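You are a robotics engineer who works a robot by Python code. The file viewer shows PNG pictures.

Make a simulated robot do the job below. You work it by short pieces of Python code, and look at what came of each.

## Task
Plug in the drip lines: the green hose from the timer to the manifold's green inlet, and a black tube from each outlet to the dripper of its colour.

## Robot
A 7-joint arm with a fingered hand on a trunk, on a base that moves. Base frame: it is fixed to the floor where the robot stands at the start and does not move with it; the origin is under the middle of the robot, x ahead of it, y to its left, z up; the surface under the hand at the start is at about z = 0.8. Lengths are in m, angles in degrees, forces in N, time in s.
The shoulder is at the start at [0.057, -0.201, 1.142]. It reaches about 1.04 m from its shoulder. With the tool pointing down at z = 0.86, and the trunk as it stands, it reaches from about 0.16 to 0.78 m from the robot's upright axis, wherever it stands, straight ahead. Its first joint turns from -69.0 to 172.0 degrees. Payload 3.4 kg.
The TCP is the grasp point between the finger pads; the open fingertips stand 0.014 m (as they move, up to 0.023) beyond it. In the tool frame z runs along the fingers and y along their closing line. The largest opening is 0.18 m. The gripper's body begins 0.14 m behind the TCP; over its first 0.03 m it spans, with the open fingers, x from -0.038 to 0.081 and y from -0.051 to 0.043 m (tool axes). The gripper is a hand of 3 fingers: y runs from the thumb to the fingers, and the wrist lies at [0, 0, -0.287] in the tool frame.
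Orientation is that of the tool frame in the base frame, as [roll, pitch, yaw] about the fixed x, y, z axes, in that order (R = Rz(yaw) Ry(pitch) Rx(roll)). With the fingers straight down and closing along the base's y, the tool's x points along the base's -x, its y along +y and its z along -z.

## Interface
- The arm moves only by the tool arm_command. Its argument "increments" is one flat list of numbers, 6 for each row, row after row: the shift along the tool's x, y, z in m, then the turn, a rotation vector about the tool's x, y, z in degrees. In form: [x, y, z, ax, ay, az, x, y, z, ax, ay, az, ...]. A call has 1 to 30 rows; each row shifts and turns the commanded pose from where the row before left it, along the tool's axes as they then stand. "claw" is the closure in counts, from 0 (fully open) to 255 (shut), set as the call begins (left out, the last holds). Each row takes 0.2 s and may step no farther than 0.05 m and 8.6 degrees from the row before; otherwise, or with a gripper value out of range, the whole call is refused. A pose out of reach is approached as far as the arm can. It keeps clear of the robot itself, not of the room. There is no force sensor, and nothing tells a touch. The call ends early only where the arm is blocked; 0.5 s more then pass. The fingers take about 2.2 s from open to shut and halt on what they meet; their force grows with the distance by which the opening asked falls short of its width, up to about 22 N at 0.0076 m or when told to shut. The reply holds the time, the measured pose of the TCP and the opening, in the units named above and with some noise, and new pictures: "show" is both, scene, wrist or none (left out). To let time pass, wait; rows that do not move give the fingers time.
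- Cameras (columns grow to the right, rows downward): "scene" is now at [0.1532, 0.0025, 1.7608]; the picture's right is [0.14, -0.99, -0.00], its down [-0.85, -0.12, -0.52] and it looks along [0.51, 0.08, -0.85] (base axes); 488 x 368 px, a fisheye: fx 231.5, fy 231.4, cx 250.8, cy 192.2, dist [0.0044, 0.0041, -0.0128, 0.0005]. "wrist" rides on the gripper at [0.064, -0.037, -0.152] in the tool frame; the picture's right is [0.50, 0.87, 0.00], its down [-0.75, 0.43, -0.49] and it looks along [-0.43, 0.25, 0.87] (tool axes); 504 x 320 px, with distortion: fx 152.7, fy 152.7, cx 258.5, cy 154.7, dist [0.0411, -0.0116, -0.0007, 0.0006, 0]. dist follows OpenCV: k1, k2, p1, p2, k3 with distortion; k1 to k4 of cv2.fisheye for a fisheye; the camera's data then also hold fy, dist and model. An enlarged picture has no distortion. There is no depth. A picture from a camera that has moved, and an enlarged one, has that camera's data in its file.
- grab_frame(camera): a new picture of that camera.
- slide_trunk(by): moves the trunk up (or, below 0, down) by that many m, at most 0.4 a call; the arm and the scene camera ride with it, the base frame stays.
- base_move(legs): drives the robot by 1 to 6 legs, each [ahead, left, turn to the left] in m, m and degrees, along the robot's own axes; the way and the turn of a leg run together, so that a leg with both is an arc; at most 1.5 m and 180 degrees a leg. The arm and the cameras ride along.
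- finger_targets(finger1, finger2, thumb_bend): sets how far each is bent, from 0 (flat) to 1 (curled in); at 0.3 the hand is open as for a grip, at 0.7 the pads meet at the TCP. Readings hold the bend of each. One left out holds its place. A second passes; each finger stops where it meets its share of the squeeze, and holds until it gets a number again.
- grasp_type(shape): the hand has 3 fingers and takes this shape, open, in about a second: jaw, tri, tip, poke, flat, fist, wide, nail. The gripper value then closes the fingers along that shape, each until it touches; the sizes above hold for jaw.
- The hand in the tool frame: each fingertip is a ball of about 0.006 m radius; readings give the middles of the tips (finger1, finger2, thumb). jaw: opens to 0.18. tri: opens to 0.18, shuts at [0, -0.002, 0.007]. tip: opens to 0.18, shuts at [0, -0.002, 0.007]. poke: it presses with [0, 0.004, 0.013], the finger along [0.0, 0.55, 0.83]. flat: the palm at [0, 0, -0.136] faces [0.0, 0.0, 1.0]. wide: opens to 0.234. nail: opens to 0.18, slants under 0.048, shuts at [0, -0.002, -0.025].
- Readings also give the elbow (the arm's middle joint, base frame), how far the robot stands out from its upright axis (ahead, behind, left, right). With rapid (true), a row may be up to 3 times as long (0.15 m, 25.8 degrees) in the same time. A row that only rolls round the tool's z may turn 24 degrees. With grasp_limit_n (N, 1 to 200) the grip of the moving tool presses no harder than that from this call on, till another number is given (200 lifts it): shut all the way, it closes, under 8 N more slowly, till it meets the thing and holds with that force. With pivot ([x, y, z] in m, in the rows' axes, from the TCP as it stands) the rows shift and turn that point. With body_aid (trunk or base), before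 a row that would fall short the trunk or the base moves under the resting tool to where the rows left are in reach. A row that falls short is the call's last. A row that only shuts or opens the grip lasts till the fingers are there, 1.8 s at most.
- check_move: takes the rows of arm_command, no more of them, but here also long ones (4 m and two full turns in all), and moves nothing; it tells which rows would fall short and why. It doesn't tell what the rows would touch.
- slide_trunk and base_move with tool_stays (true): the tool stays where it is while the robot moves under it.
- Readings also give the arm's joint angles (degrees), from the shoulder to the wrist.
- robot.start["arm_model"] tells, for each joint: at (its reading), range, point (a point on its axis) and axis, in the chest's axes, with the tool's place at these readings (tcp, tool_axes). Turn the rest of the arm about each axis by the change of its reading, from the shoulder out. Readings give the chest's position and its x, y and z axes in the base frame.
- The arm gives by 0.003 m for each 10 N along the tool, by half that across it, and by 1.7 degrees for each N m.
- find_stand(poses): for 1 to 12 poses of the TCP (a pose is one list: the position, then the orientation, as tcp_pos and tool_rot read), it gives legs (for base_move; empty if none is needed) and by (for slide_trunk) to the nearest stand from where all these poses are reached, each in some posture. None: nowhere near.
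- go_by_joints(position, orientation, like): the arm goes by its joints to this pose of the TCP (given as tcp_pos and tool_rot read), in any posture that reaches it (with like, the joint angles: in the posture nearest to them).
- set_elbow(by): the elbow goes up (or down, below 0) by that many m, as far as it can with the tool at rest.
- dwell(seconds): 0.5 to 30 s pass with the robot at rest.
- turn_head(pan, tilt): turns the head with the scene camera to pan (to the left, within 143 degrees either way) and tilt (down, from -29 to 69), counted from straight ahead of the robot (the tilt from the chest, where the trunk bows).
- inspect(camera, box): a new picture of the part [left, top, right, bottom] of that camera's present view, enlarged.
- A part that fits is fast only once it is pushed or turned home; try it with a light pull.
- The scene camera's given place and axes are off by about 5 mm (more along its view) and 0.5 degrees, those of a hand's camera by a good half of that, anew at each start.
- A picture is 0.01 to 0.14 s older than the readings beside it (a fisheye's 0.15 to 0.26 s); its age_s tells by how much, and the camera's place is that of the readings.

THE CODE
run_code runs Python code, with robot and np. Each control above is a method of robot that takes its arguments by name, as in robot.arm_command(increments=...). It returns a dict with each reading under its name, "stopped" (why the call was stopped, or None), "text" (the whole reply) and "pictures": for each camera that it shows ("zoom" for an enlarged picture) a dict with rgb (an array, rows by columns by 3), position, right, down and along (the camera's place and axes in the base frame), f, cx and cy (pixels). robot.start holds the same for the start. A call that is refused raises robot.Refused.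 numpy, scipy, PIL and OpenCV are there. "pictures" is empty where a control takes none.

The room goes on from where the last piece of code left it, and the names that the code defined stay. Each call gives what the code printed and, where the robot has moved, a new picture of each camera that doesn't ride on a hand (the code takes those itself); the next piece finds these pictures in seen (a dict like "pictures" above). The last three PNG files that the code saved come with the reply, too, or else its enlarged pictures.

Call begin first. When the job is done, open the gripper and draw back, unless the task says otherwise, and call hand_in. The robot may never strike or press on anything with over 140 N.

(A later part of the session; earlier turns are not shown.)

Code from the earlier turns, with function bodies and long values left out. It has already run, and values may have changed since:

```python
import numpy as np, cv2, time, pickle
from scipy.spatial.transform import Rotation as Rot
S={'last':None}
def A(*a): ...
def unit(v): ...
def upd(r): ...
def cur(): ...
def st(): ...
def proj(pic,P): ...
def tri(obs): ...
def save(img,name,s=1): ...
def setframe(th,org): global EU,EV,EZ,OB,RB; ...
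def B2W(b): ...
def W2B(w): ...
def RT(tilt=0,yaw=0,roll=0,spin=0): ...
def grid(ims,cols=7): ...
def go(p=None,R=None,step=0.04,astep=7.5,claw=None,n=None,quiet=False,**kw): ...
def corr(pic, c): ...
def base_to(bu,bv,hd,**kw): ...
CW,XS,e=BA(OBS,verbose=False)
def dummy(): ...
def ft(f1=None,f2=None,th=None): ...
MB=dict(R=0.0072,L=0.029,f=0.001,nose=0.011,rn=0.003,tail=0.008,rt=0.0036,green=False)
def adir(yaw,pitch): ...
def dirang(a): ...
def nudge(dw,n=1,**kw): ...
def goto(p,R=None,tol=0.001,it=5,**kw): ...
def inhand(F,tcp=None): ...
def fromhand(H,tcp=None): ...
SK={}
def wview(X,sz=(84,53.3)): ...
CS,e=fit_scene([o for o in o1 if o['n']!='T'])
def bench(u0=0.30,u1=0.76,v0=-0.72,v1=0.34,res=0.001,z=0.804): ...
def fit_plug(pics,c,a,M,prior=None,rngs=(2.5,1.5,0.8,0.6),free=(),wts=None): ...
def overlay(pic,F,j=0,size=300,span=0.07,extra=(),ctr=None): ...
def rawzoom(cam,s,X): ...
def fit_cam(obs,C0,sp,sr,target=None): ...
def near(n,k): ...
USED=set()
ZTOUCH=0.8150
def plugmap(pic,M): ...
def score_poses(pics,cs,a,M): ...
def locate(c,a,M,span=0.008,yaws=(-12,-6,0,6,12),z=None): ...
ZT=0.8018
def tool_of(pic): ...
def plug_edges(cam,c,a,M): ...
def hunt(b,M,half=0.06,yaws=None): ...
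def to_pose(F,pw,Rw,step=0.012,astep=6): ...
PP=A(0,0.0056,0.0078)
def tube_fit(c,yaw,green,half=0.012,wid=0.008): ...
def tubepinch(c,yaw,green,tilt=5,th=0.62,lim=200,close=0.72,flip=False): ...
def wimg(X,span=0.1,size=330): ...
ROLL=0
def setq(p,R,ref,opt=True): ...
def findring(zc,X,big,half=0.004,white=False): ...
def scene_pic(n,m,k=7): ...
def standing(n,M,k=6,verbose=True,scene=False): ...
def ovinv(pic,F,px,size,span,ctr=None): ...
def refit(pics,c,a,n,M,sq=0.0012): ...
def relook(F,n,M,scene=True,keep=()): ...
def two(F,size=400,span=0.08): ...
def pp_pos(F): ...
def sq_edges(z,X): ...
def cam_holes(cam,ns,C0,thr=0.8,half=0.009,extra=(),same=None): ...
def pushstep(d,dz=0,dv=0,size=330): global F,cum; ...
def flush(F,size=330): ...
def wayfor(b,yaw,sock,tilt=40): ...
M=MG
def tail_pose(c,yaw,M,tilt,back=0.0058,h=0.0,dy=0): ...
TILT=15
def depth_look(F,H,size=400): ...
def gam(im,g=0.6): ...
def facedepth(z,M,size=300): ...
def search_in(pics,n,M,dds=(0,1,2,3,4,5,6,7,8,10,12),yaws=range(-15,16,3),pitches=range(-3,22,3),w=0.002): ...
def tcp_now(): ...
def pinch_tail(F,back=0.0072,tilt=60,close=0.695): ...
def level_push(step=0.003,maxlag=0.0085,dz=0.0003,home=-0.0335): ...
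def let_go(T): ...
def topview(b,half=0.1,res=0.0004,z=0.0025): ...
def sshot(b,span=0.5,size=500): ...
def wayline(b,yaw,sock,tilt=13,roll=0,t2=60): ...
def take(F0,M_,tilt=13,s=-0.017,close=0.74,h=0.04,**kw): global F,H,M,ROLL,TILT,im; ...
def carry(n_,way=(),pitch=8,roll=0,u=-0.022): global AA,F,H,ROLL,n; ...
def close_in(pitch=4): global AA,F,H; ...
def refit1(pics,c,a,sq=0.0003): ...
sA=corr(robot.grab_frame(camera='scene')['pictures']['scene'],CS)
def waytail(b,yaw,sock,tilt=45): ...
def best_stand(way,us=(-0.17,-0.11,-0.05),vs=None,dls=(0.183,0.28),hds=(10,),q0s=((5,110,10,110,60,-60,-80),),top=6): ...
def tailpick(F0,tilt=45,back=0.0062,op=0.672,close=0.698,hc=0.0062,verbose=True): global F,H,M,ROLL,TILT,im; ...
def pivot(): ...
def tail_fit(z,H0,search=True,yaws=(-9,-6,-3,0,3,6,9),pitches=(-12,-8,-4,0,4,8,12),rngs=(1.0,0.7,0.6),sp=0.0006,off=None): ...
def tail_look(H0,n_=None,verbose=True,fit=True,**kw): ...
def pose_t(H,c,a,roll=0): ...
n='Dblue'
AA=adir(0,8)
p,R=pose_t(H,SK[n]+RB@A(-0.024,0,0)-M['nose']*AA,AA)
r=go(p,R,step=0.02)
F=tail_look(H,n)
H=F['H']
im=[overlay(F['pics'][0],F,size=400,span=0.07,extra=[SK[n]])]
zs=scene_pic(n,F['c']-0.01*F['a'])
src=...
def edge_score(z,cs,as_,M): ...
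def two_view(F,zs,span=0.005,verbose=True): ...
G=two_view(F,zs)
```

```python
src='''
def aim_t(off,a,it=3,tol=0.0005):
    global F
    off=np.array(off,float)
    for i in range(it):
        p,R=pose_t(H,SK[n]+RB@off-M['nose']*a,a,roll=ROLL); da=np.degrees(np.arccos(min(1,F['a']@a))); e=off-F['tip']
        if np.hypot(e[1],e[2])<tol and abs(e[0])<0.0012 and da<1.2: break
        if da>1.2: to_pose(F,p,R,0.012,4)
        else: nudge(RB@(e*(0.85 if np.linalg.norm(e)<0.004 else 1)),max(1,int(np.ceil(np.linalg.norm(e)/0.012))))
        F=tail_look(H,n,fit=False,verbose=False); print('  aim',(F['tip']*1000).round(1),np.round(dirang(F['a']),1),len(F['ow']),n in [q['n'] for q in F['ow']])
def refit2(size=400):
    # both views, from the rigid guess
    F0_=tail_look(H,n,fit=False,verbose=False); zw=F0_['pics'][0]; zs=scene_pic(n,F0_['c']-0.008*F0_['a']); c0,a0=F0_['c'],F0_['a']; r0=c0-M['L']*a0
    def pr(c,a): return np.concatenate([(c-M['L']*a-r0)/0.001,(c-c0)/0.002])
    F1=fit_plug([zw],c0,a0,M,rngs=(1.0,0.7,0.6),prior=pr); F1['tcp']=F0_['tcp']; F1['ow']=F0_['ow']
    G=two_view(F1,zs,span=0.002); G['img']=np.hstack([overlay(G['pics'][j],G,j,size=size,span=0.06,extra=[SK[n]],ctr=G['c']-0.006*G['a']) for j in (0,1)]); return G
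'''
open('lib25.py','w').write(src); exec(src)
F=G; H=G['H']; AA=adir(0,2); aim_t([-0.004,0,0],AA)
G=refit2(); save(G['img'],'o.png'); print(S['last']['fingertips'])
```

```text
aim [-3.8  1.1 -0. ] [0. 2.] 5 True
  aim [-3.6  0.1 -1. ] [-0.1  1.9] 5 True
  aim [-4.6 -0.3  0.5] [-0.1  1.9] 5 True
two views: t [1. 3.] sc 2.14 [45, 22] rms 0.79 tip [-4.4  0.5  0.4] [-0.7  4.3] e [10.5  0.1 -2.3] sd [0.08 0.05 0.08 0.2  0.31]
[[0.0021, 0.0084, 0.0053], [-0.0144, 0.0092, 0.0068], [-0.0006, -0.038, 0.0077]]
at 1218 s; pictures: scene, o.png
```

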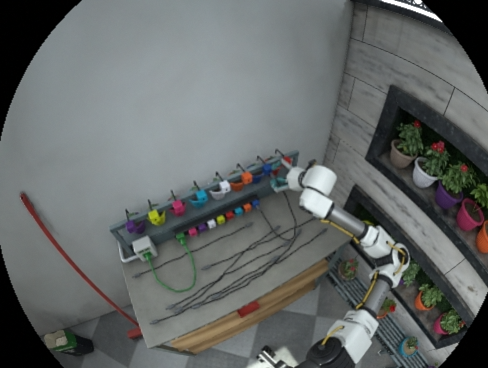

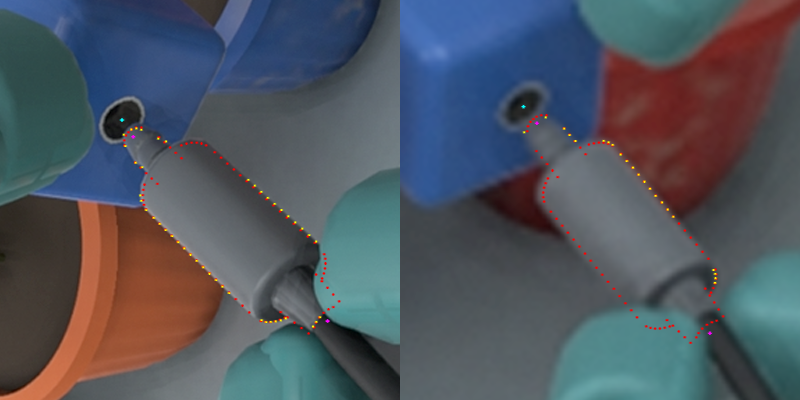

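```python
def piv_pos(T): return RB.T@(T['tcp'][0]+T['tcp'][1]@pivot()-SK[n])
F=G; H=G['H']; T=tcp_now(); q0=piv_pos(T); t0=T['tcp'][0].copy(); print((q0*1000).round(1)); ims=[]
d=A(0.0065,-F['tip'][1],-F['tip'][2]); nudge(RB@d,2); cum=d[0]
def logp():
    global T,lag
    T=tcp_now(); lag=cum-(T['tcp'][0]-t0)@EU; q=piv_pos(T); print('  cmd %.1f lag %.1f piv'%(cum*1000,lag*1000),(q*1000).round(1),(np.array(S['last']['fingertips'])[:2]*1000).round().ravel())
    ims.append(overlay(T['pic'],dict(c=SK[n].copy(),a=EU,M=M),None,size=260,span=0.07,ctr=SK[n]-0.018*EU)); return q
q=logp()
for i in range(2):
    nudge(0.003*EU); cum+=0.003; q=logp()
save(np.hstack(ims),'o.png')
```

```text
[-54.6   1.   -1.1]
  cmd 6.5 lag 0.0 piv [-47.9   0.9  -1.8] [  2.   9.   6. -14.   9.   7.]
  cmd 9.5 lag 0.8 piv [-45.3   0.9  -1.7] [  2.   9.   6. -14.   9.   8.]
  cmd 12.5 lag 1.6 piv [-44.8   1.7  -3.3] [  1.  11.   6. -14.  11.   7.]
at 1221 s; pictures: scene, o.png
```

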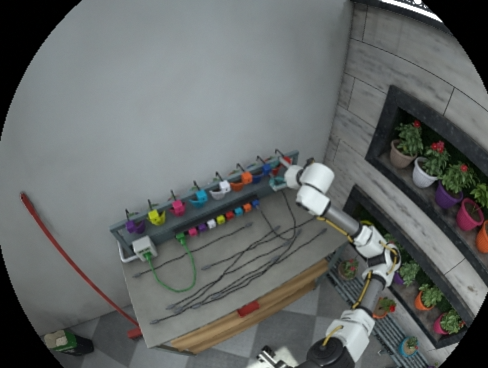

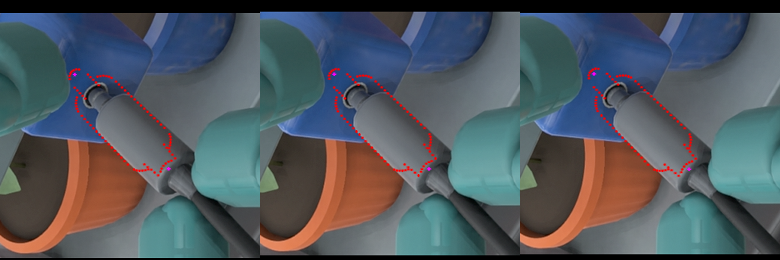

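```python
def in_hole2(dds=np.arange(1,12.6,1),yaws=range(-8,9,2),pitches=range(-8,13,2),size=400):
    pk=relook(None,n,M); cs=[];as_=[];ps=[]
    for dd in dds:
        for yw in yaws:
            for pt in pitches:
                a=adir(yw,pt); cs.append(SK[n]+(dd/1000-M['nose'])*a); as_.append(a); ps.append((dd,yw,pt))
    Mx=dict(M); s1=edge_score(pk[0],cs,as_,M); top=np.argsort(-s1)[:120]; s2=edge_score(pk[1],[cs[j] for j in top],[as_[j] for j in top],M); j=top[int(np.argmax(s1[top]+s2))]
    def pr(c,a):
        q=c-a*((c-SK[n])@EU)/(a@EU)-SK[n]; y,p=dirang(a); return [q@EV/0.0003,q[2]/0.0003,y/10,p/10]
    G=fit_plug(pk,cs[j],as_[j],dict(M,skip=(2,3)),rngs=(0.7,0.5),prior=pr); G['tcp']=tool_of(pk[0]); G['tip']=RB.T@(G['c']+M['nose']*G['a']-SK[n]); G['gap']=-(G['c']-SK[n])@EU
    X=G['tcp'][0]+G['tcp'][1]@pivot(); e=G['c']-X; lf=unit(np.cross(EZ,G['a'])); G['e']=A(e@G['a']-M['L'],e@lf,e@np.cross(G['a'],lf))
    print('in hole',ps[j],'%.2f %.2f'%(s1[j],s2.max()),G['n'],'rms %.2f'%G['rms'],'tip',(G['tip']*1000).round(1),np.round(dirang(G['a']),1),'e',(G['e']*1000).round(1))
    G['img']=np.hstack([overlay(pk[j],G,j,size=size,span=0.06,ctr=SK[n]-0.02*EU) for j in (0,1)]); return G
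t_=time.time(); G=in_hole2(); save(G['img'],'o.png'); print(time.time()-t_)
```

```text
in hole (np.float64(3.0), -2, 6) 2.04 2.07 [34, 26] rms 0.78 tip [3.6 0.  1. ] [-1.7  8. ] e [ 9.  -0.2 -2.5]
12.599443197250366
at 1221 s; pictures: o.png
```

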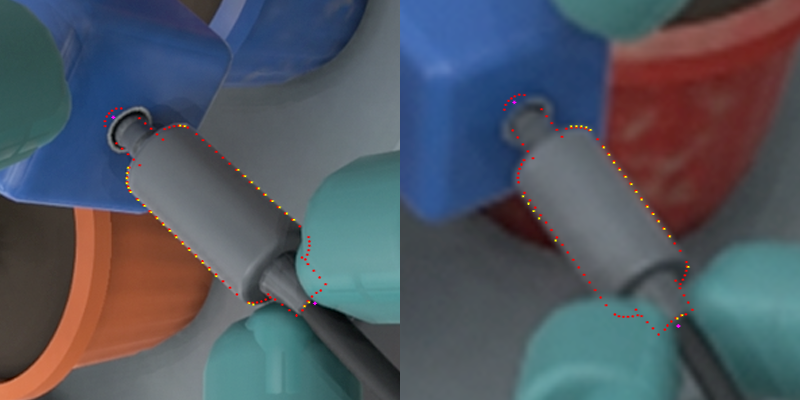

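```python
ims=[]
nudge(RB@A(0.0005,-0.0012,0.0035),2); cum+=0.0005; q=logp()
for i in range(3):
    nudge(RB@A(0.003,0.6*(0.0003-q[1]),0.7*(0.0006-q[2]))); cum+=0.003; q=logp()
    if lag>0.007: break
save(np.hstack(ims),'o.png')
```

```text
cmd 13.0 lag 1.0 piv [-43.1   0.2   0.1] [  1.  10.   6. -14.  11.   7.]
  cmd 16.0 lag 2.0 piv [-41.5   0.7   0.5] [  1.  11.   6. -15.  11.   7.]
  cmd 19.0 lag 0.8 piv [-35.8  -2.4   1.8] [  7.   6.   7. -13.  11.   6.]
  cmd 22.0 lag 2.0 piv [-34.4  -2.8   2.5] [  8.   5.   6. -11.  13.   7.]
at 1224 s; pictures: scene, o.png
```

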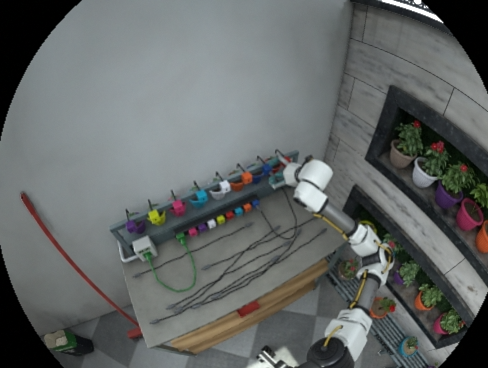

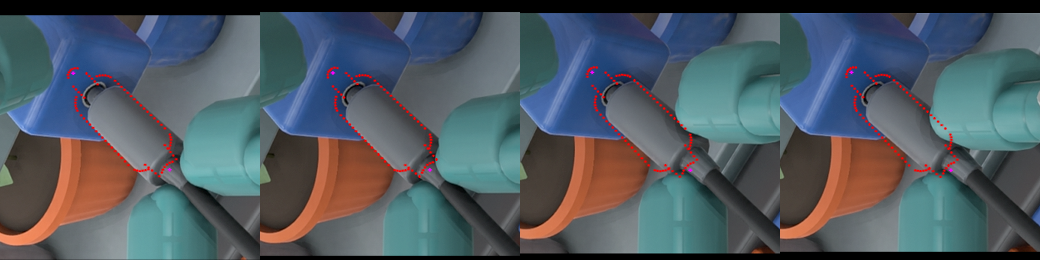

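```python
ft(0.65,0.65,0.58); nudge(-0.012*EU+0.004*EZ,2)
X=SK[n]+RB@A(-0.052,0,0.008); R=RT(60,0,0,-90); r=go(X-R@PP,R,step=0.01); print(r['ok']); st()
def in_hole2(dds=np.arange(1,12.6,1),yaws=range(-8,9,4),pitches=range(-6,15,4),size=400,scene=True):
    pk=relook(None,n,M,scene=scene); cs=[];as_=[];ps=[]
    for dd in dds:
        for yw in yaws:
            for pt in pitches:
                a=adir(yw,pt); cs.append(SK[n]+(dd/1000-M['nose'])*a); as_.append(a); ps.append((dd,yw,pt))
    s1=edge_score(pk[0],cs,as_,M); top=np.argsort(-s1)[:8]
    ps=sorted({(ps[j][0]+d,ps[j][1]+y,ps[j][2]+p) for j in top for d in (0,) for y in (-2,0,2) for p in (-2,0,2)}); as_=[adir(q[1],q[2]) for q in ps]; cs=[SK[n]+(q[0]/1000-M['nose'])*a for q,a in zip(ps,as_)]
    s1=edge_score(pk[0],cs,as_,M); s2=edge_score(pk[1],cs,as_,M) if scene else 0*s1; j=int(np.argmax(s1+s2))
    def pr(c,a):
        q=c-a*((c-SK[n])@EU)/(a@EU)-SK[n]; y,p=dirang(a); return [q@EV/0.0004,q[2]/0.0002,y/6,p/4]
    G=fit_plug(pk,cs[j],as_[j],dict(M,skip=(2,3)),rngs=(0.9,0.6,0.5),prior=pr); G['tcp']=tool_of(pk[0]); G['tip']=RB.T@(G['c']+M['nose']*G['a']-SK[n]); G['gap']=-(G['c']-SK[n])@EU; G['sc']=s1[j]
    print('in hole',np.round(ps[j]),'%.2f %.2f'%(s1[j],s2[j]),G['n'],'rms %.2f'%G['rms'],'gap %.1f'%(G['gap']*1000),'tip',(G['tip']*1000).round(1),np.round(dirang(G['a']),1))
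    G['img']=np.hstack([overlay(pk[j],G,j,size=size,span=0.06,ctr=SK[n]-0.02*EU) for j in range(len(pk))]); return G
G=in_hole2(); save(G['img'],'o.png')
```

```text
True
t 1227.6 p [0.7076, -0.3451, 1.0509] rot [-120.2, -0.3, -81.3] w 0.032 q [48.3, 104.1, -30.9, 119.8, 59.3, -42.4, -128.2] base [-0.108, -0.0183, 18.8] trunk [-0.183, 0.359]
in hole [7. 4. 2.] 2.20 2.27 [43, 29] rms 0.76 gap 5.5 tip [ 6.3 -0.1  0.8] [2.9 2. ]
at 1228 s; pictures: scene, o.png
```

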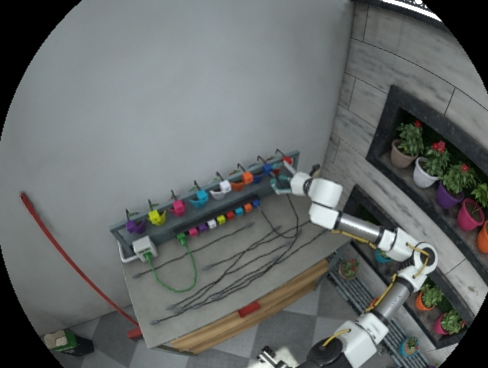

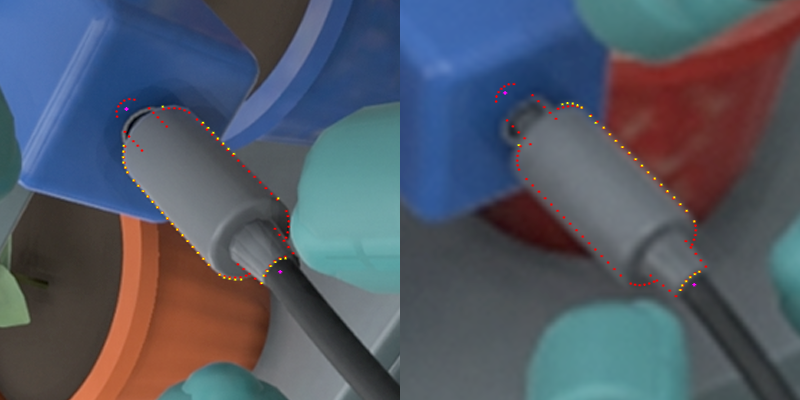

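```python
F=G; pinch_tail(F,back=0.0068); T=level_push(dz=0.0006,home=-0.0335); im0=flush(dict(pics=[T['pic']]),300)
def let_go(T):
    nudge(-(max(S['lag'],0)+0.003)*EU,2); ft(0.65,0.65,None); nudge(-0.008*EU+0.004*EZ,1)
    G=in_hole2(size=300); Ff=dict(c=SK[n].copy(),a=EU,M=M)
    G['img']=np.hstack([overlay(z,Ff,None,size=300,span=0.07) for z in G['pics']]); return G
G=let_go(T); save(np.hstack([im0,G['img']]),'o.png')
```

```text
pinch err [ 0.4 -0.8  0.6] 2
[[0.0067, 0.0036, 0.0069], [-0.0097, 0.0022, 0.0057]]
  cmd 2.0 lag 1.2 pp [-39.4  -0.8   0.9] [ 8.  4. -8.  4.]
  cmd 5.0 lag 3.3 pp [-38.5  -0.8   2.2] [ 9.  6. -8.  7.]
  cmd 8.0 lag 1.5 pp [-33.7  -0.    1.2] [10.  8. -8.  8.]
  cmd 11.0 lag 3.1 pp [-32.3  -0.5   0.5] [ 8.  4. -9.  3.]
  cmd 14.0 lag 3.6 pp [-29.8   0.5   1.9] [  9.   7. -10.   7.]
  cmd 17.0 lag 6.1 pp [-29.3  -0.2   1.6] [ 10.   7. -11.   6.]
in hole [12.  0.  0.] 1.84 2.03 [43, 44] rms 0.79 gap -0.0 tip [11.8  0.2  0.4] [ 0.2 -0.7]
at 1241 s; pictures: scene, o.png
```

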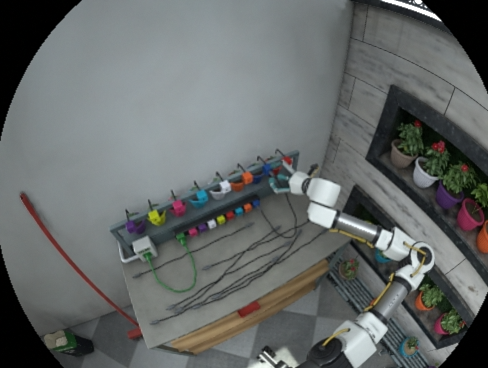

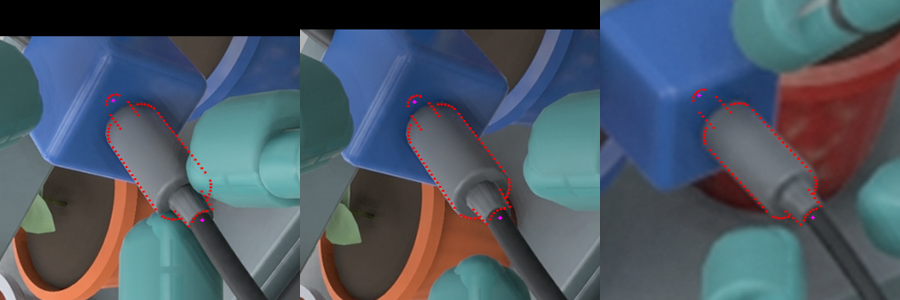

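```python
USED.add('Dblue')
nudge(-0.02*EU+0.06*EZ,3)
r=go(B2W([0.55,-0.42,1.15]),RT(40,0,0,-70)); print(r['ok']); st()
base_to(-0.11,0.22,10); 
r=go(B2W([0.42,-0.55,1.16]),RT(30,-40,0,-40)); print(r['ok']); st()
sB=corr(robot.grab_frame(camera='scene')['pictures']['scene'],CS); save(sB['rgb'],'sB.png',2)
save(bench(),'o.png')
```

```text
True
t 1243.3 p [0.608, -0.33, 1.1487] rot [-141.8, 12.7, -96.8] w 0.0323 q [33.2, 115.2, 7.3, 113.7, 101.3, -71.9, -124.1] base [-0.1079, -0.0184, 18.8] trunk [-0.183, 0.359]
base [-0.1142  0.2118 10.03  ]
True
t 1250.0 p [0.5012, -0.481, 1.161] rot [-159.8, 22.4, -167.1] w 0.0323 q [40.6, 120.0, -12.1, 77.0, 97.9, -86.7, -101.3] base [-0.1457, 0.1939, 19.1] trunk [-0.182, 0.361]
at 1250 s; pictures: scene, sB.png, o.png
```

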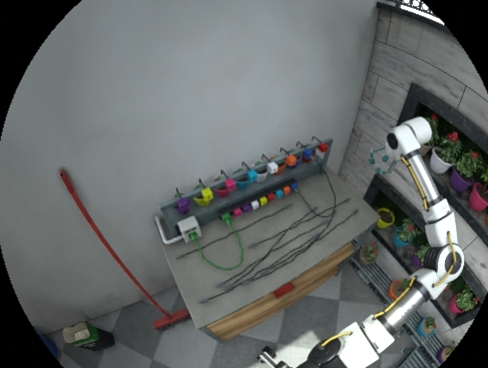

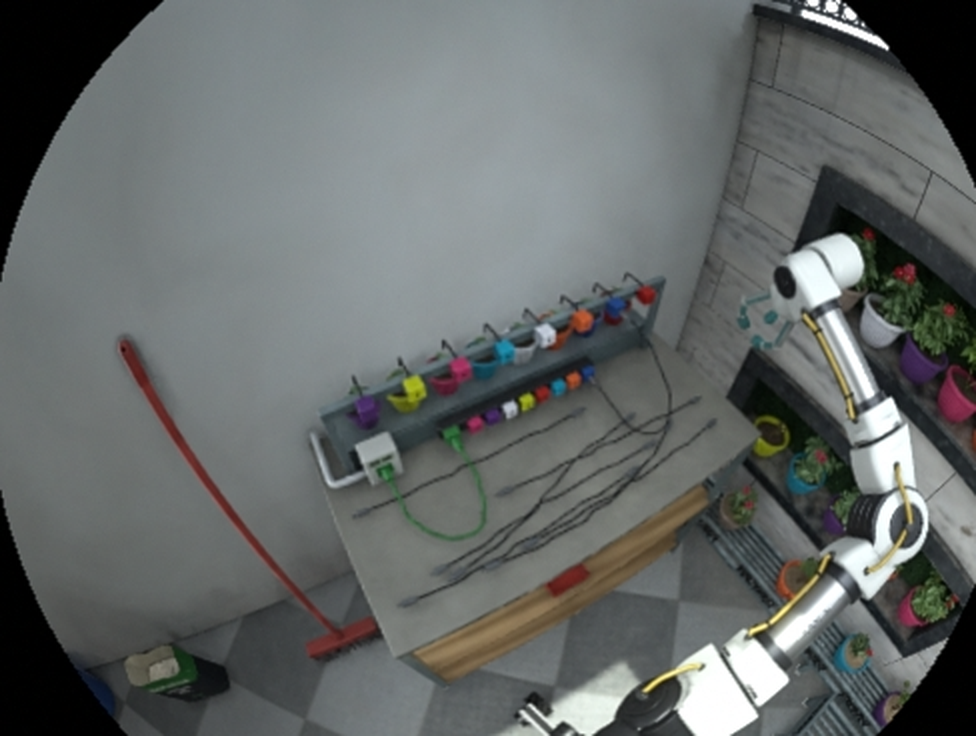

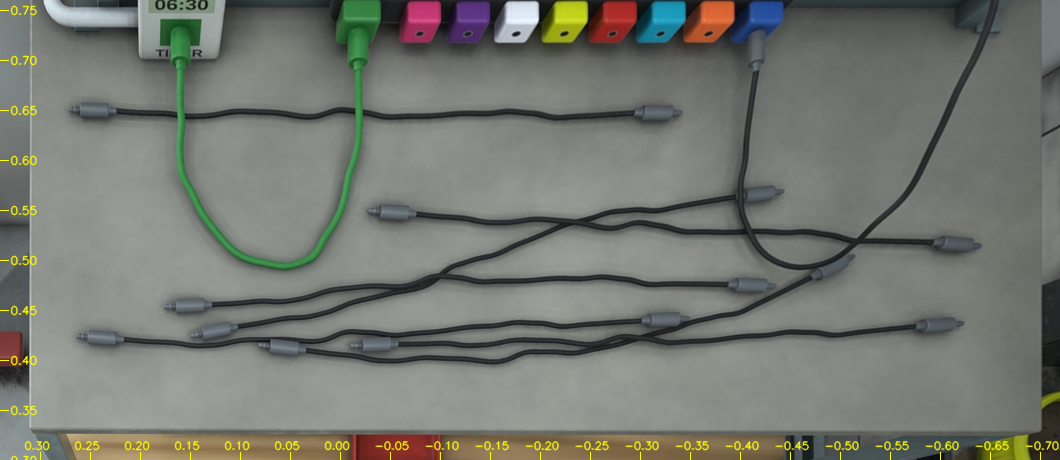

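```python
X,e=tri([(sA,(806/2,183/2)),(sB,(825/2,168/2))]); print('niche corner',W2B(X).round(2),np.round(e,3))
r=go(B2W([0.42,-0.25,1.08]),RT(15,-20,0,-10)); 
base_to(-0.10,0.40,10)
print(setq(B2W([0.45,0.08,0.92]),RT(5,-85,0,0),[5,110,10,115,105,-85,30]))
ft(0.64,0.64,0.6); r=go(B2W([0.45,0.085,0.87]),RT(5,-85,0,0))
out=tubepinch(B2W([0.459,0.085,0]),-85,False,th=0.645)
ims=[wimg(cur()[0],0.12)]
if out:
    nudge(0.008*EZ,1); p,R=cur(); r=go(p+0.085*EV+0.002*EU,R,step=0.012); ims.append(wimg(cur()[0],0.12))
    nudge(-0.006*EZ); ft(0.67,0.67,0.63); nudge(0.07*EZ,3)
ims.append(sshot([0.5,-0.1,0.82],0.8,330)); save(np.hstack(ims),'o.png')
```

```text
niche corner [ 0.6  -1.04  1.39] [0.003 0.003]
base [-0.1013  0.3979 10.03  ]
setq [ -0. 117.  21. 124. 112. -84.  46.] e 0.000 m 20 zmin 0.92 umax 0.46 0.45
t 1258.6 p [0.4319, 0.1491, 0.9198] rot [-179.9, 5.1, 103.8] w 0.0323 q [0.2, 118.1, 21.1, 124.9, 112.8, -83.8, 46.4] base [-0.1614, 0.3776, 18.9] trunk [-0.182, 0.36]
True
tube [0.4592 0.085  0.8043] -85 sc 0.60
z 1.3
[[0.0058, 0.0059, 0.0083], [-0.0059, 0.0039, 0.0071], [0.0, -0.005, 0.0064]]
at 1271 s; pictures: scene, o.png
```

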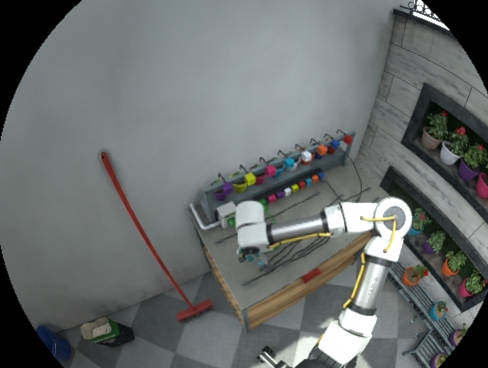

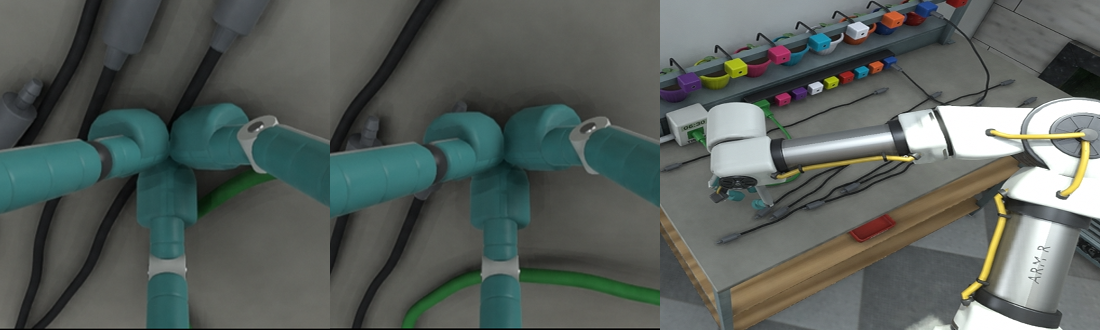

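```python
src='''
def tubepinch(c,yaw,green,tilt=5,th=0.64,lim=200,close=0.72,press=0.0012,wid=0.008):
    ft(0.67,0.67,th-0.03); ft(0.70,0.70,th); r_=0.0035 if green else 0.0025; t=np.radians(tilt)
    def pose(c,yaw,h):
        R=RT(tilt,yaw,0,0); p=c-R@A(0,0.0035-0.006-r_-0.002,0.0072); p[2]=ZTOUCH+0.006*np.sin(t)-0.0072*(1-np.cos(t))+h; return p,R
    p,R=pose(c,yaw,0.015); r=goto(p,R,step=0.03,tol=0.003,it=1,grasp_limit_n=lim)
    c,yaw,sc,z=tube_fit(c,yaw,green,wid=wid); print('tube',W2B(c).round(4),round(yaw),'sc %.2f'%sc)
    if sc<0.3: return None
    p,R=pose(c,yaw,0.007); to_pose(dict(tcp=tool_of(z)),p,R)
    z=wview(c); pt,Rt=tool_of(z); p,R=pose(c,yaw,-press); d=p-pt; d[2]=p[2]-cur()[0][2]; nudge(d,2)
    ez=cur()[0][2]-p[2]
    if ez>0.0009: nudge(-min(ez-0.0003,0.002)*EZ)
    print('z %.1f %.1f'%(ez*1000,(cur()[0][2]-p[2])*1000),S['last']['fingertips']); ft(None,None,close); T=np.array(S['last']['fingertips']); w=(T[0,1]+T[1,1])/2-T[2,1]; print(S['last']['fingertips'],'width %.1f'%(w*1000))
    return (c,yaw) if w>0.0108 else None
'''
open('lib26.py','w').write(src); exec(src)
r=go(B2W([0.45,0.085,0.87]),RT(5,-85,0,0))
out=tubepinch(B2W([0.459,0.085,0]),-85,False,th=0.645)
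ims=[wimg(cur()[0],0.12)]
if out:
    nudge(0.009*EZ,1); p,R=cur(); r=go(p+0.085*EV+0.002*EU,R,step=0.012); ims.append(wimg(cur()[0],0.12)); print(S['last']['fingertips'])
    nudge(-0.006*EZ); ft(0.67,0.67,0.63); nudge(0.07*EZ,3)
    r=go(B2W([0.45,-0.2,0.95]),RT(20,-90,0,-40)); F0=hunt((0.476,-0.33),MB,0.03); ims.append(cv2.resize(F0['img'],(330,330)))
save(np.hstack(ims),'o.png')
```

```text
tube [0.4634 0.086  0.8043] -77 sc 0.61
z -0.5 -0.5 [[0.0056, 0.0033, 0.0072], [-0.006, 0.0043, 0.0087], [0.0003, -0.0201, 0.0076]]
[[0.0051, 0.0036, 0.0068], [-0.006, 0.0061, 0.0075], [-0.0013, -0.0077, 0.0068]] width 12.6
[[0.0055, 0.0058, 0.0074], [-0.006, 0.0061, 0.0075], [-0.0006, -0.0066, 0.0072]]
hunt [ 0.515 -0.368  0.809] -36 0.31
at 1287 s; pictures: scene, o.png
```

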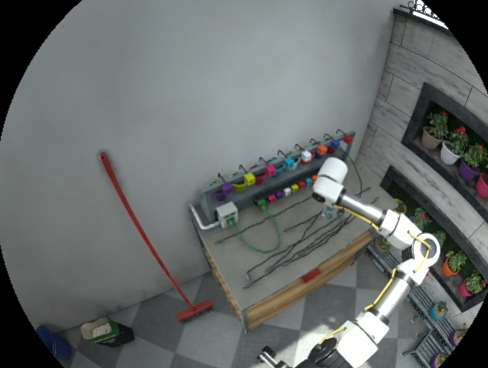

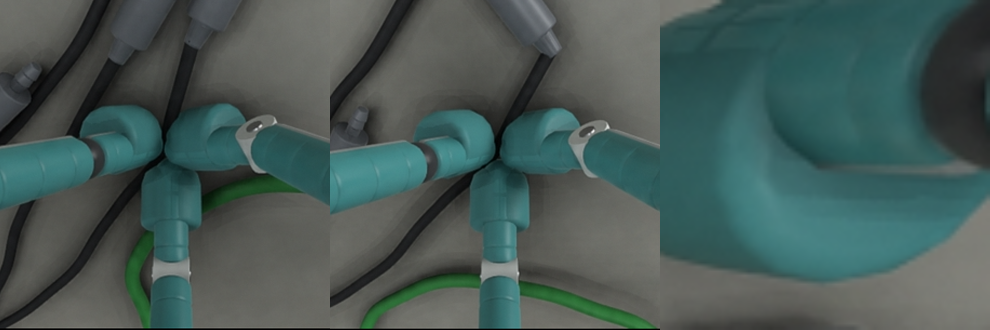

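```python
print((RB.T@RT(48,0,20,-90)).round(2))
def waytail(b,yaw,sock,tilt=48,roll=0):
    s=W2B(SK[sock]); b=A(b[0],b[1],0.816); up=s[2]>0.9
    mid=A(0.54,(b[1]+s[1])/2,0.96 if up else 0.87)
    return [(B2W(b+A(0,0,0.11)),RT(tilt,yaw,0,-90)),(B2W(b),RT(tilt,yaw,0,-90)),(B2W(mid),RT(tilt+6,yaw/2,roll/2,-90)),(B2W(s+A(-0.075,0,0.003)),RT(tilt+6,0,roll,-90)),(B2W(s+A(-0.035,0,0.009)),RT(tilt,0,roll,-90)),(B2W(s+A(-0.035,0,0.009)),RT(60,0,roll,-90))]
sg=np.sign((RB.T@RT(48,0,20,-90))[1,2])*-1; print('left roll sign',sg)
o=best_stand(waytail((0.476,-0.31),-90,'Morange',roll=20*sg),us=(-0.17,-0.11,-0.05),vs=(0.1,0.2,0.3,0.4),dls=(0.183,0.28),hds=(10,-10),top=8)
```

```text
[[-0.   -0.67  0.74]
 [-0.94  0.25  0.23]
 [-0.34 -0.7  -0.63]]
left roll sign -1.0
31 (-0.11, 0.4, 10, 0.183) elbow v -0.16 [  5. 114. -14. 103.  65. -84. -60.] [-10. 108. -10. 101.  57. -80. -52.] [-11. 106. -21.  62.  -7.  13. -75.]
25 (-0.11, 0.3, 10, 0.183) elbow v -0.26 [ -2. 120.  -6. 114.  72. -89. -48.] [-18. 117.  -3. 113.  64. -83. -38.] [ -4. 115. -31.  86.   6.  -4. -81.]
25 (-0.05, 0.4, 10, 0.183) elbow v -0.17 [ 25. 116. -33. 113.  63. -84. -58.] [ 19. 107. -38. 112.  53. -81. -50.] [ 29. 105. -53.  69. -31.  14. -61.]
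25 (-0.17, 0.3, 10, 0.183) elbow v -0.25 [-17. 122.   8. 102.  73. -88. -52.] [-31. 122.   9. 101.  69. -80. -42.] [-23. 117. -14.  77.  28.  -3. -98.]
22 (-0.05, 0.3, 10, 0.28) elbow v -0.27 [-21. 116.  -5. 116.  64. -86. -38.] [-44. 116.   3. 111.  58. -78. -28.] [-24. 105. -21.  81. -17.  -8. -65.]
20 (-0.17, 0.4, 10, 0.183) elbow v -0.14 [-16. 116.   4.  91.  68. -82. -63.] [-31. 115.   6.  90.  65. -74. -53.] [ -38.  118.  -13.   57.   43.   15. -105.]
18 (-0.17, 0.2, 10, 0.183) elbow v -0.34 [-22. 129.  16. 109.  80. -93. -41.] [-35. 129.  16. 108.  75. -85. -32.] [-20. 121. -11.  92.  25. -17. -92.]
16 (-0.05, 0.3, 10, 0.183) elbow v -0.26 [ 14. 121. -21. 124.  70. -89. -45.] [  1. 112. -20. 123.  58. -88. -36.] [ 14. 116. -48.  92. -12.  -4. -67.]
at 1287 s; pictures: none, as the robot has not moved
```

```python
ft(0.64,0.64,0.56)
print(setq(B2W([0.476,-0.26,0.92]),RT(48,-90,0,-90),[5,114,-14,103,65,-84,-60]))
r=go(B2W([0.476,-0.27,0.87]),RT(48,-90,0,-90))
F0=hunt((0.476,-0.33),MB,0.04); ims=[cv2.resize(F0['img'],(300,300))]
def lift_check(h=0.025,pitch=5):
    global F,H
    c,a=fromhand(H); p,R=pose_t(H,c+h*EZ,adir(dirang(a)[0],pitch)); go(p,R,step=0.008)
    F=tail_look(H); H=F['H']; im.append(overlay(F['pics'][0],F,size=300,span=0.07)); T=np.array(S['last']['fingertips']); w=T[0,0]-T[1,0]; print('width %.1f'%(w*1000),S['last']['fingertips'][:2])
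    return F['sc']>0.9 and F['n'][0]>=24 and 0.0135<w<0.0195
if F0['sc']>1.2:
    ok=tailpick(F0,tilt=48,close=0.692,hc=0.005,back=0.0056); print(ok)
    if ok: ok=lift_check(); print(ok)
    ims+=im
save(np.hstack(ims),'o.png'); st()
```

```text
setq [  4. 118. -13. 111.  68. -87. -52.] e 0.000 m 28 zmin 0.92 umax 0.48 0.48
t 1289.1 p [0.5108, -0.184, 0.9217] rot [-131.9, -0.1, -171.3] w 0.0356 q [5.0, 116.9, -12.7, 112.1, 67.2, -88.7, -52.4] base [-0.1614, 0.3776, 18.9] trunk [-0.182, 0.36]
True
hunt [ 0.47  -0.337  0.809] -92 1.62
hunt [ 0.438 -0.332  0.809] -98 0.85
tailpick err mm: s 1.4 y 0.5 z 3.6 [66] plug z 6.1 [[0.011, 0.0011, 0.0055], [-0.0101, 0.0067, 0.007]]
   now s 0.8 y -0.2 z 1.8 [[0.0112, -0.0002, 0.0046], [-0.0101, 0.0067, 0.007]]
[[0.0076, -0.0017, 0.0061], [-0.0078, 0.0045, 0.0067]] [0.7, 0.69, 0.56]
True
1298.8  ang [-99.1   7.3] inhand [-10.9  46.1] e [7.7 1.  0.2] [13] rms 1.25 sc 0.32 piv [-0.4  4.1  7. ]
width 14.7 [[0.0069, 0.0037, 0.0072], [-0.0078, 0.0045, 0.0067]]
False
t 1298.8 p [0.4788, -0.2265, 0.834] rot [-126.4, 0.1, -169.2] w 0.0274 q [6.3, 113.6, -29.9, 116.1, 51.5, -82.1, -42.4] base [-0.1615, 0.3777, 18.9] trunk [-0.182, 0.36]
at 1299 s; pictures: scene, o.png
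```

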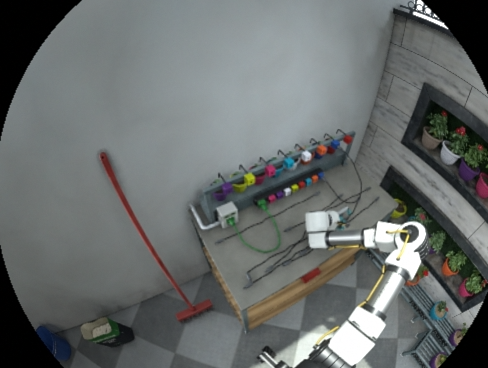

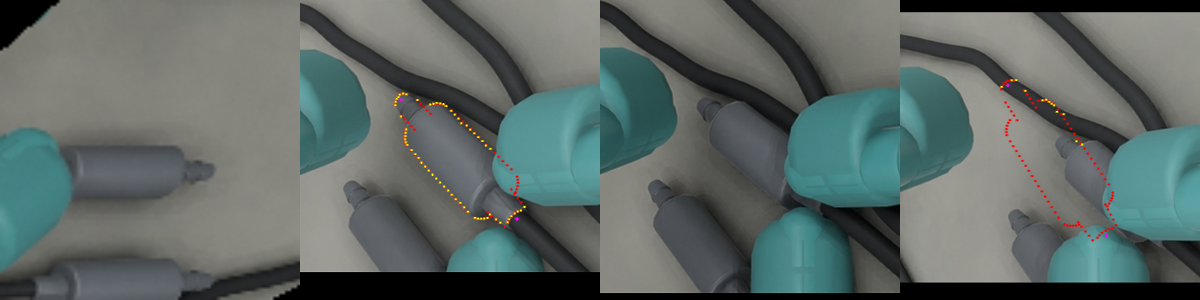

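```python
src='''
PC=A(0,0.0046,0.0072)
def tailpick(F0,tilt=48,back=0.0056,op=0.672,close=0.692,hc=0.005,verbose=True,dy=0,zmax=0.0026):
    global M,TILT,ROLL,F,H,im
    M=MB; TILT=tilt; ROLL=0; S['hole']=None; im=[]
    ft(op-0.03,op-0.03,0.56); ft(op,op,None)
    def pose(c,yaw,h):
        R=RT(tilt,yaw+dy,0,-90); X=c-(M['L']+back)*adir(yaw,0); X[2]=ZT+hc+h; return X-R@PC,R
    c=F0['c'].copy(); yaw=dirang(F0['a'])[0]
    p,R=pose(c,yaw,0.035); r=go(p,R,step=0.03)
    if not r['ok']: return False
    p,R=pose(c,yaw,0.019); r=go(p,R,step=0.01)
    F=locate(c,adir(yaw,0),M,span=0.006,yaws=(-8,-4,0,4,8)); im=[overlay(F['pic'],F,size=300,span=0.07)]
    if F['n'][0]<24 or F['sc']<0.9: print('plug not found well',F['sc'],F['n']); return False
    c=F['c'].copy(); yaw=dirang(F['a'])[0]; a=adir(yaw,0); lf=np.cross(EZ,a); p,R=pose(c,yaw,0.011); to_pose(dict(tcp=tool_of(F['pic'])),p,R,step=0.015)
    def look(h):
        G=locate(c,a,M,span=0.003,yaws=(-3,0,3)); tcp=tool_of(G['pic']); e=G['c']-(M['L']+back)*G['a']-(tcp[0]+tcp[1]@PC)
        G['tcp']=tcp; return G,e@a,e@lf,(tcp[0][2]+cur()[0][2])/2-pose(c,yaw,h)[0][2]
    for j in range(3):
        G,es,ey,ez=look(0.011)
        if abs(es)<0.0009 and abs(ey)<0.0009: break
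        nudge(0.85*(es*a+ey*lf)-0.7*ez*EZ); ez=cur()[0][2]-p[2]
    nudge(-(0.011+ez)*EZ,2); G,es,ey,ez=look(0)
    if verbose: print('tailpick err mm: s %.1f y %.1f z %.1f'%(es*1000,ey*1000,ez*1000),G['n'],'plug z %.1f'%((G['c'][2]-ZT)*1000),S['last']['fingertips'][:2])
    T=np.array(S['last']['fingertips'])
    if ez>0.0009 and min(T[:2,1])>0.0045: nudge(-min(ez,0.002)*EZ); G,es,ey,ez=look(0); print('   now s %.1f y %.1f z %.1f'%(es*1000,ey*1000,ez*1000),S['last']['fingertips'][:2])
    F=G; F['H']=inhand(F,F['tcp']); H=F['H']; im=[overlay(F['pic'],F,size=300,span=0.07)]; T=np.array(S['last']['fingertips'])
    if abs(es)>0.002 or abs(ey)>0.002 or ez>zmax or abs(T[0,1]-T[1,1])>0.004: print('not at the place'); return False
    ft(close,close,None); print(S['last']['fingertips'][:2],S['last']['bend']); im.append(wimg(c-0.01*a,0.07,300)); return True
'''
open('lib22.py','w').write(src); exec(src)
nudge(0.02*EZ,2)
ok=tailpick(F0); print(ok)
if ok: ok=lift_check(); print(ok)
save(np.hstack(im),'o.png'); st()
```

```text
tailpick err mm: s 0.0 y -1.1 z 0.6 [72] plug z 5.2 [[0.0108, 0.0053, 0.0069], [-0.0109, 0.0058, 0.0064]]
[[0.008, 0.0064, 0.0044], [-0.0079, 0.0069, 0.005]] [0.68, 0.68, 0.56]
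True
1307.6  ang [-94.5   3.3] inhand [-5.  49.5] e [ 6.1 -0.9 -0.1] [4] rms 1.17 sc 0.21 piv [ 0.8 -1.6  8. ]
width 12.4 [[0.007, -0.0012, 0.0074], [-0.0054, -0.002, 0.0086]]
False
t 1307.6 p [0.5097, -0.224, 0.8348] rot [-127.2, 0.1, -170.6] w 0.0214 q [-2.4, 110.4, -17.5, 109.7, 53.4, -84.8, -46.1] base [-0.1615, 0.3776, 18.9] trunk [-0.182, 0.36]
at 1308 s; pictures: scene, o.png
```

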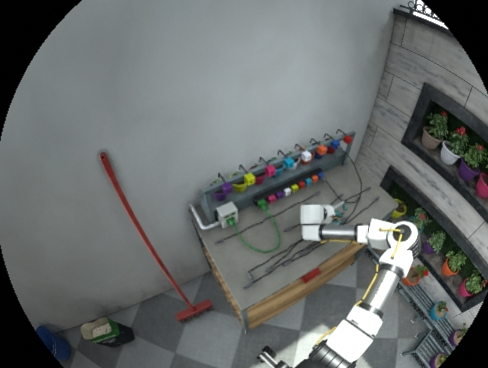

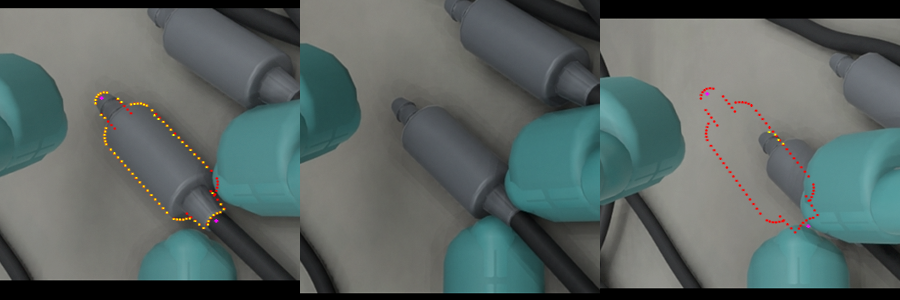

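```python
ft(0.65,0.65,0.56); r=go(B2W([0.476,-0.27,0.87]),RT(48,-90,0,-90))
F0=hunt((0.472,-0.325),MB,0.022,yaws=range(-120,-60,4))
ok=tailpick(F0,hc=0.003,close=0.698,back=0.005,zmax=0.004); print(ok)
if ok:
    for dz in (0.002,0.002,0.002,0.004,0.008):
        nudge(dz*EZ); print(round(cur()[0][2],4),(np.array(S['last']['fingertips'])[:2]*1000).round(1).ravel())
        if dz>0.003: im.append(wimg(fromhand(H)[0]-0.01*F['a'],0.07,300))
save(np.hstack(im),'o.png'); st()
```

```text
hunt [ 0.472 -0.346  0.809] -84 1.69
tailpick err mm: s 1.1 y -0.5 z 2.0 [73] plug z 5.6 [[0.0112, 0.0053, 0.0071], [-0.0113, 0.0043, 0.0068]]
[[0.0055, 0.0044, 0.0083], [-0.0096, 0.0046, 0.0098]] [0.69, 0.68, 0.56]
True
0.8177 [ 8.   8.3  7.2 -9.2  8.7  5.6]
0.8182 [ 9.3 10.9  5.8 -7.  10.3  6. ]
0.8196 [ 7.1  1.7  6.5 -6.7  1.1  7.4]
0.8233 [ 6.6  4.4  7.2 -7.4  4.4  6.9]
0.8312 [ 6.6  4.4  7.2 -7.4  4.4  6.9]
t 1320.7 p [0.5093, -0.2335, 0.8312] rot [-132.2, 0.0, -167.8] w 0.0273 q [7.5, 109.4, -25.1, 109.1, 55.1, -79.8, -52.6] base [-0.1614, 0.3776, 18.9] trunk [-0.182, 0.36]
at 1321 s; pictures: scene, o.png
```

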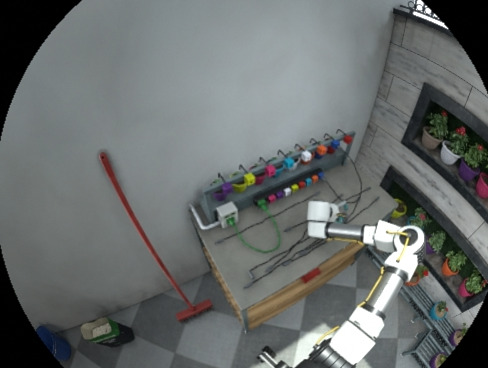

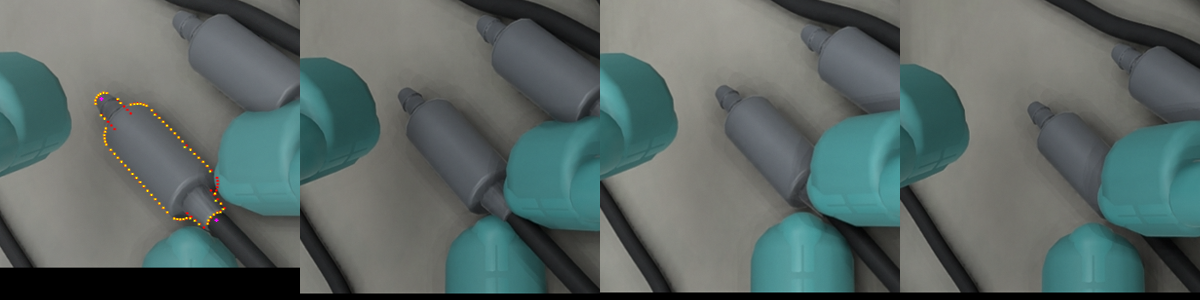

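```python
nudge(0.03*EZ,2)
def tp2(tag=''): print(tag,(np.array(S['last']['fingertips'])*1000).round(1).ravel(),S['last']['bend'])
for b in (0.65,0.672,0.69,0.70,0.72,0.75):
    ft(b,b,None); tp2(b)
upd(robot.dwell(seconds=1)); tp2('dwell')
nudge(0.002*EZ); tp2('nudge'); nudge(0.002*EZ); tp2('nudge')
ft(0.65,0.65,None); tp2('open')
dummy()
```

```text
0.65 [ 15.4   9.    6.7 -15.    9.4   7.3  -0.4 -37.6   8. ] [0.65, 0.65, 0.56]
0.672 [ 10.9   7.3   6.8 -11.9   7.8   6.6  -0.4 -37.6   8. ] [0.67, 0.67, 0.56]
0.69 [  7.7   5.4   6.8  -7.8   3.9   6.3  -0.4 -37.6   8. ] [0.69, 0.69, 0.56]
0.7 [  5.8   3.9   6.8  -5.3   3.4   6.8  -0.4 -37.6   8. ] [0.7, 0.7, 0.56]
0.72 [  5.7   0.3   5.3  -5.1   1.2   6.8  -0.4 -37.6   8. ] [0.71, 0.71, 0.56]
0.75 [  3.9  -2.4   3.   -4.1  -2.5   3.3  -0.4 -37.6   8. ] [0.72, 0.72, 0.56]
dwell [  3.8  -1.9   2.   -4.1  -2.5   3.3  -0.4 -37.6   8. ] [0.72, 0.72, 0.56]
nudge [  3.8  -1.9   2.   -4.1  -2.5   3.3  -0.4 -37.6   8. ] [0.72, 0.72, 0.56]
nudge [  3.8  -1.9   2.   -4.1  -2.5   3.3  -0.4 -37.6   8. ] [0.72, 0.72, 0.56]
open [ 14.9   8.8   7.1 -15.2   7.8   7.4  -0.4 -37.6   8. ] [0.65, 0.65, 0.56]
at 1330 s; pictures: scene, d.png
```

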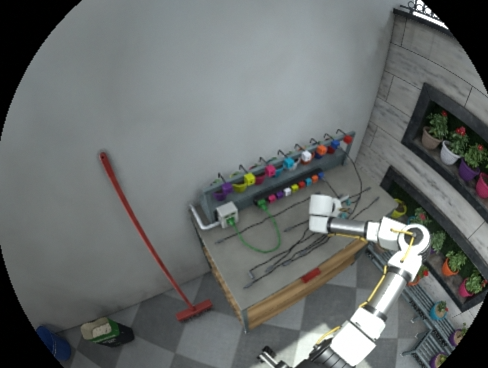

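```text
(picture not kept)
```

```python
r=go(B2W([0.476,-0.28,0.87]),RT(48,-90,0,-90))
F0=hunt((0.472,-0.335),MB,0.022,yaws=range(-120,-60,4))
ok=tailpick(F0,hc=0.0052,close=0.672,back=0.006,zmax=0.004); print(ok)
im=[]; Xh=cur()[1].T@(F['c']-0.022*F['a']-cur()[0])
def snap(tag):
    p,R=cur(); z=wview(p+R@Xh); tcp=tool_of(z); T_=[tcp[0]+tcp[1]@np.array(t) for t in S['last']['fingertips'][:2]]
    im.append(overlay(z,dict(c=F['c'],a=F['a'],M=M),None,size=300,span=0.05,extra=T_,ctr=tcp[0]+tcp[1]@Xh)); print(tag,(W2B(p)*1000).round(1),(np.array(S['last']['fingertips'])[:2]*1000).round(1).ravel(),S['last']['bend'])
if ok:
    snap('open'); ft(0.684,0.684,None); snap('0.684'); ft(0.692,0.692,None); snap('0.692')
    for dz in (0.0015,0.0015,0.0015,0.003,0.004):
        nudge(dz*EZ); snap('up')
    save(grid(im,4),'o.png')
```

```text
hunt [ 0.471 -0.351  0.809] -88 1.59
tailpick err mm: s 1.4 y 0.3 z 0.8 [74] plug z 5.7 [[0.0111, 0.0051, 0.0078], [-0.0111, 0.0049, 0.0075]]
[[0.0106, 0.0075, 0.0065], [-0.0119, 0.0073, 0.0068]] [0.67, 0.67, 0.56]
True
open [ 469.1 -311.9  818. ] [ 10.6   7.5   6.5 -11.9   7.3   6.8] [0.67, 0.67, 0.56]
0.684 [ 469.4 -311.6  817.7] [ 9.9  7.4  5.6 -7.8  8.3  5.6] [0.68, 0.68, 0.56]
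0.692 [ 467.4 -312.2  814.2] [ 7.1  2.9  7.1 -8.7  4.1  7.1] [0.69, 0.69, 0.56]
up [ 468.5 -313.1  815.3] [ 7.6  5.1  6.4 -8.1  4.8  6.1] [0.69, 0.69, 0.56]
up [ 467.7 -311.3  818.8] [ 7.6  5.1  6.4 -8.1  4.8  6.1] [0.69, 0.69, 0.56]
up [ 468.3 -311.5  819.4] [ 7.6  5.1  6.4 -8.1  4.8  6.1] [0.69, 0.69, 0.56]
up [ 467.6 -310.7  822.3] [ 7.6  5.1  6.4 -8.1  4.8  6.1] [0.69, 0.69, 0.56]
up [ 467.8 -310.8  827.2] [ 7.6  5.1  6.4 -8.1  4.8  6.1] [0.69, 0.69, 0.56]
at 1343 s; pictures: scene, o.png
```

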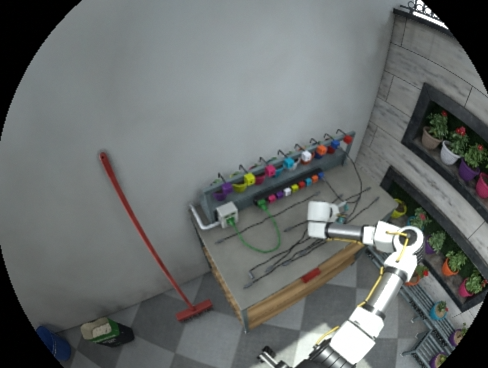

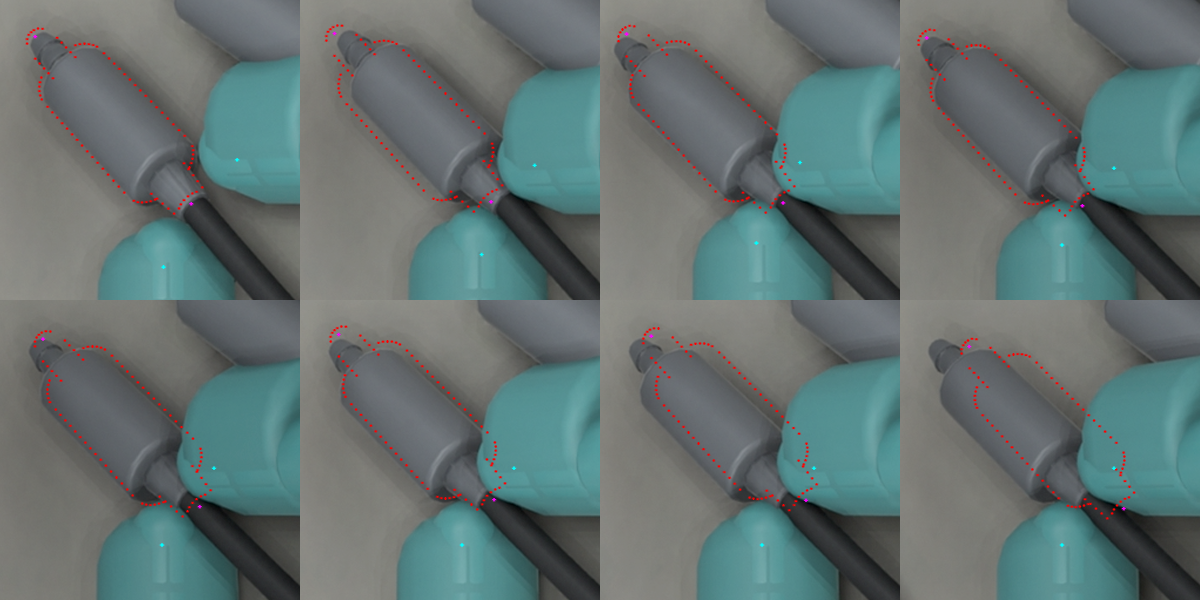

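```python
im=[]
nudge((0.8178-cur()[0][2])*EZ,2); snap('low'); ft(0.706,0.706,None); snap('0.706')
nudge(0.004*EZ); snap('up'); nudge(0.016*EZ,2); snap('up')
F=tail_look(H,pitches=(-20,-16,-12,-8,-4,0,4,8)); H=F['H']; im[-1]=overlay(F['pics'][0],F,size=300,span=0.07)
save(np.hstack(im),'o.png')
```

```text
low [ 468.5 -311.8  817. ] [ 7.6  5.1  6.4 -8.1  4.8  6.1] [0.69, 0.69, 0.56]
0.706 [ 468.4 -311.8  816.8] [ 8.1  3.1  9.5 -7.5  2.9  9. ] [0.69, 0.69, 0.56]
up [ 468.3 -310.8  819.6] [ 8.1  3.1  9.5 -7.5  2.9  9. ] [0.69, 0.69, 0.56]
up [ 468.8 -312.2  835.8] [ 8.1  3.1  9.5 -7.5  2.9  9. ] [0.69, 0.69, 0.56]
1346.7  ang [-83.4  -3.6] inhand [ 3.6 51.5] e [ 8.1 -1.5  0. ] [57] rms 0.31 sc 1.90 piv [0.3 3.  9.2]
at 1347 s; pictures: scene, o.png
```

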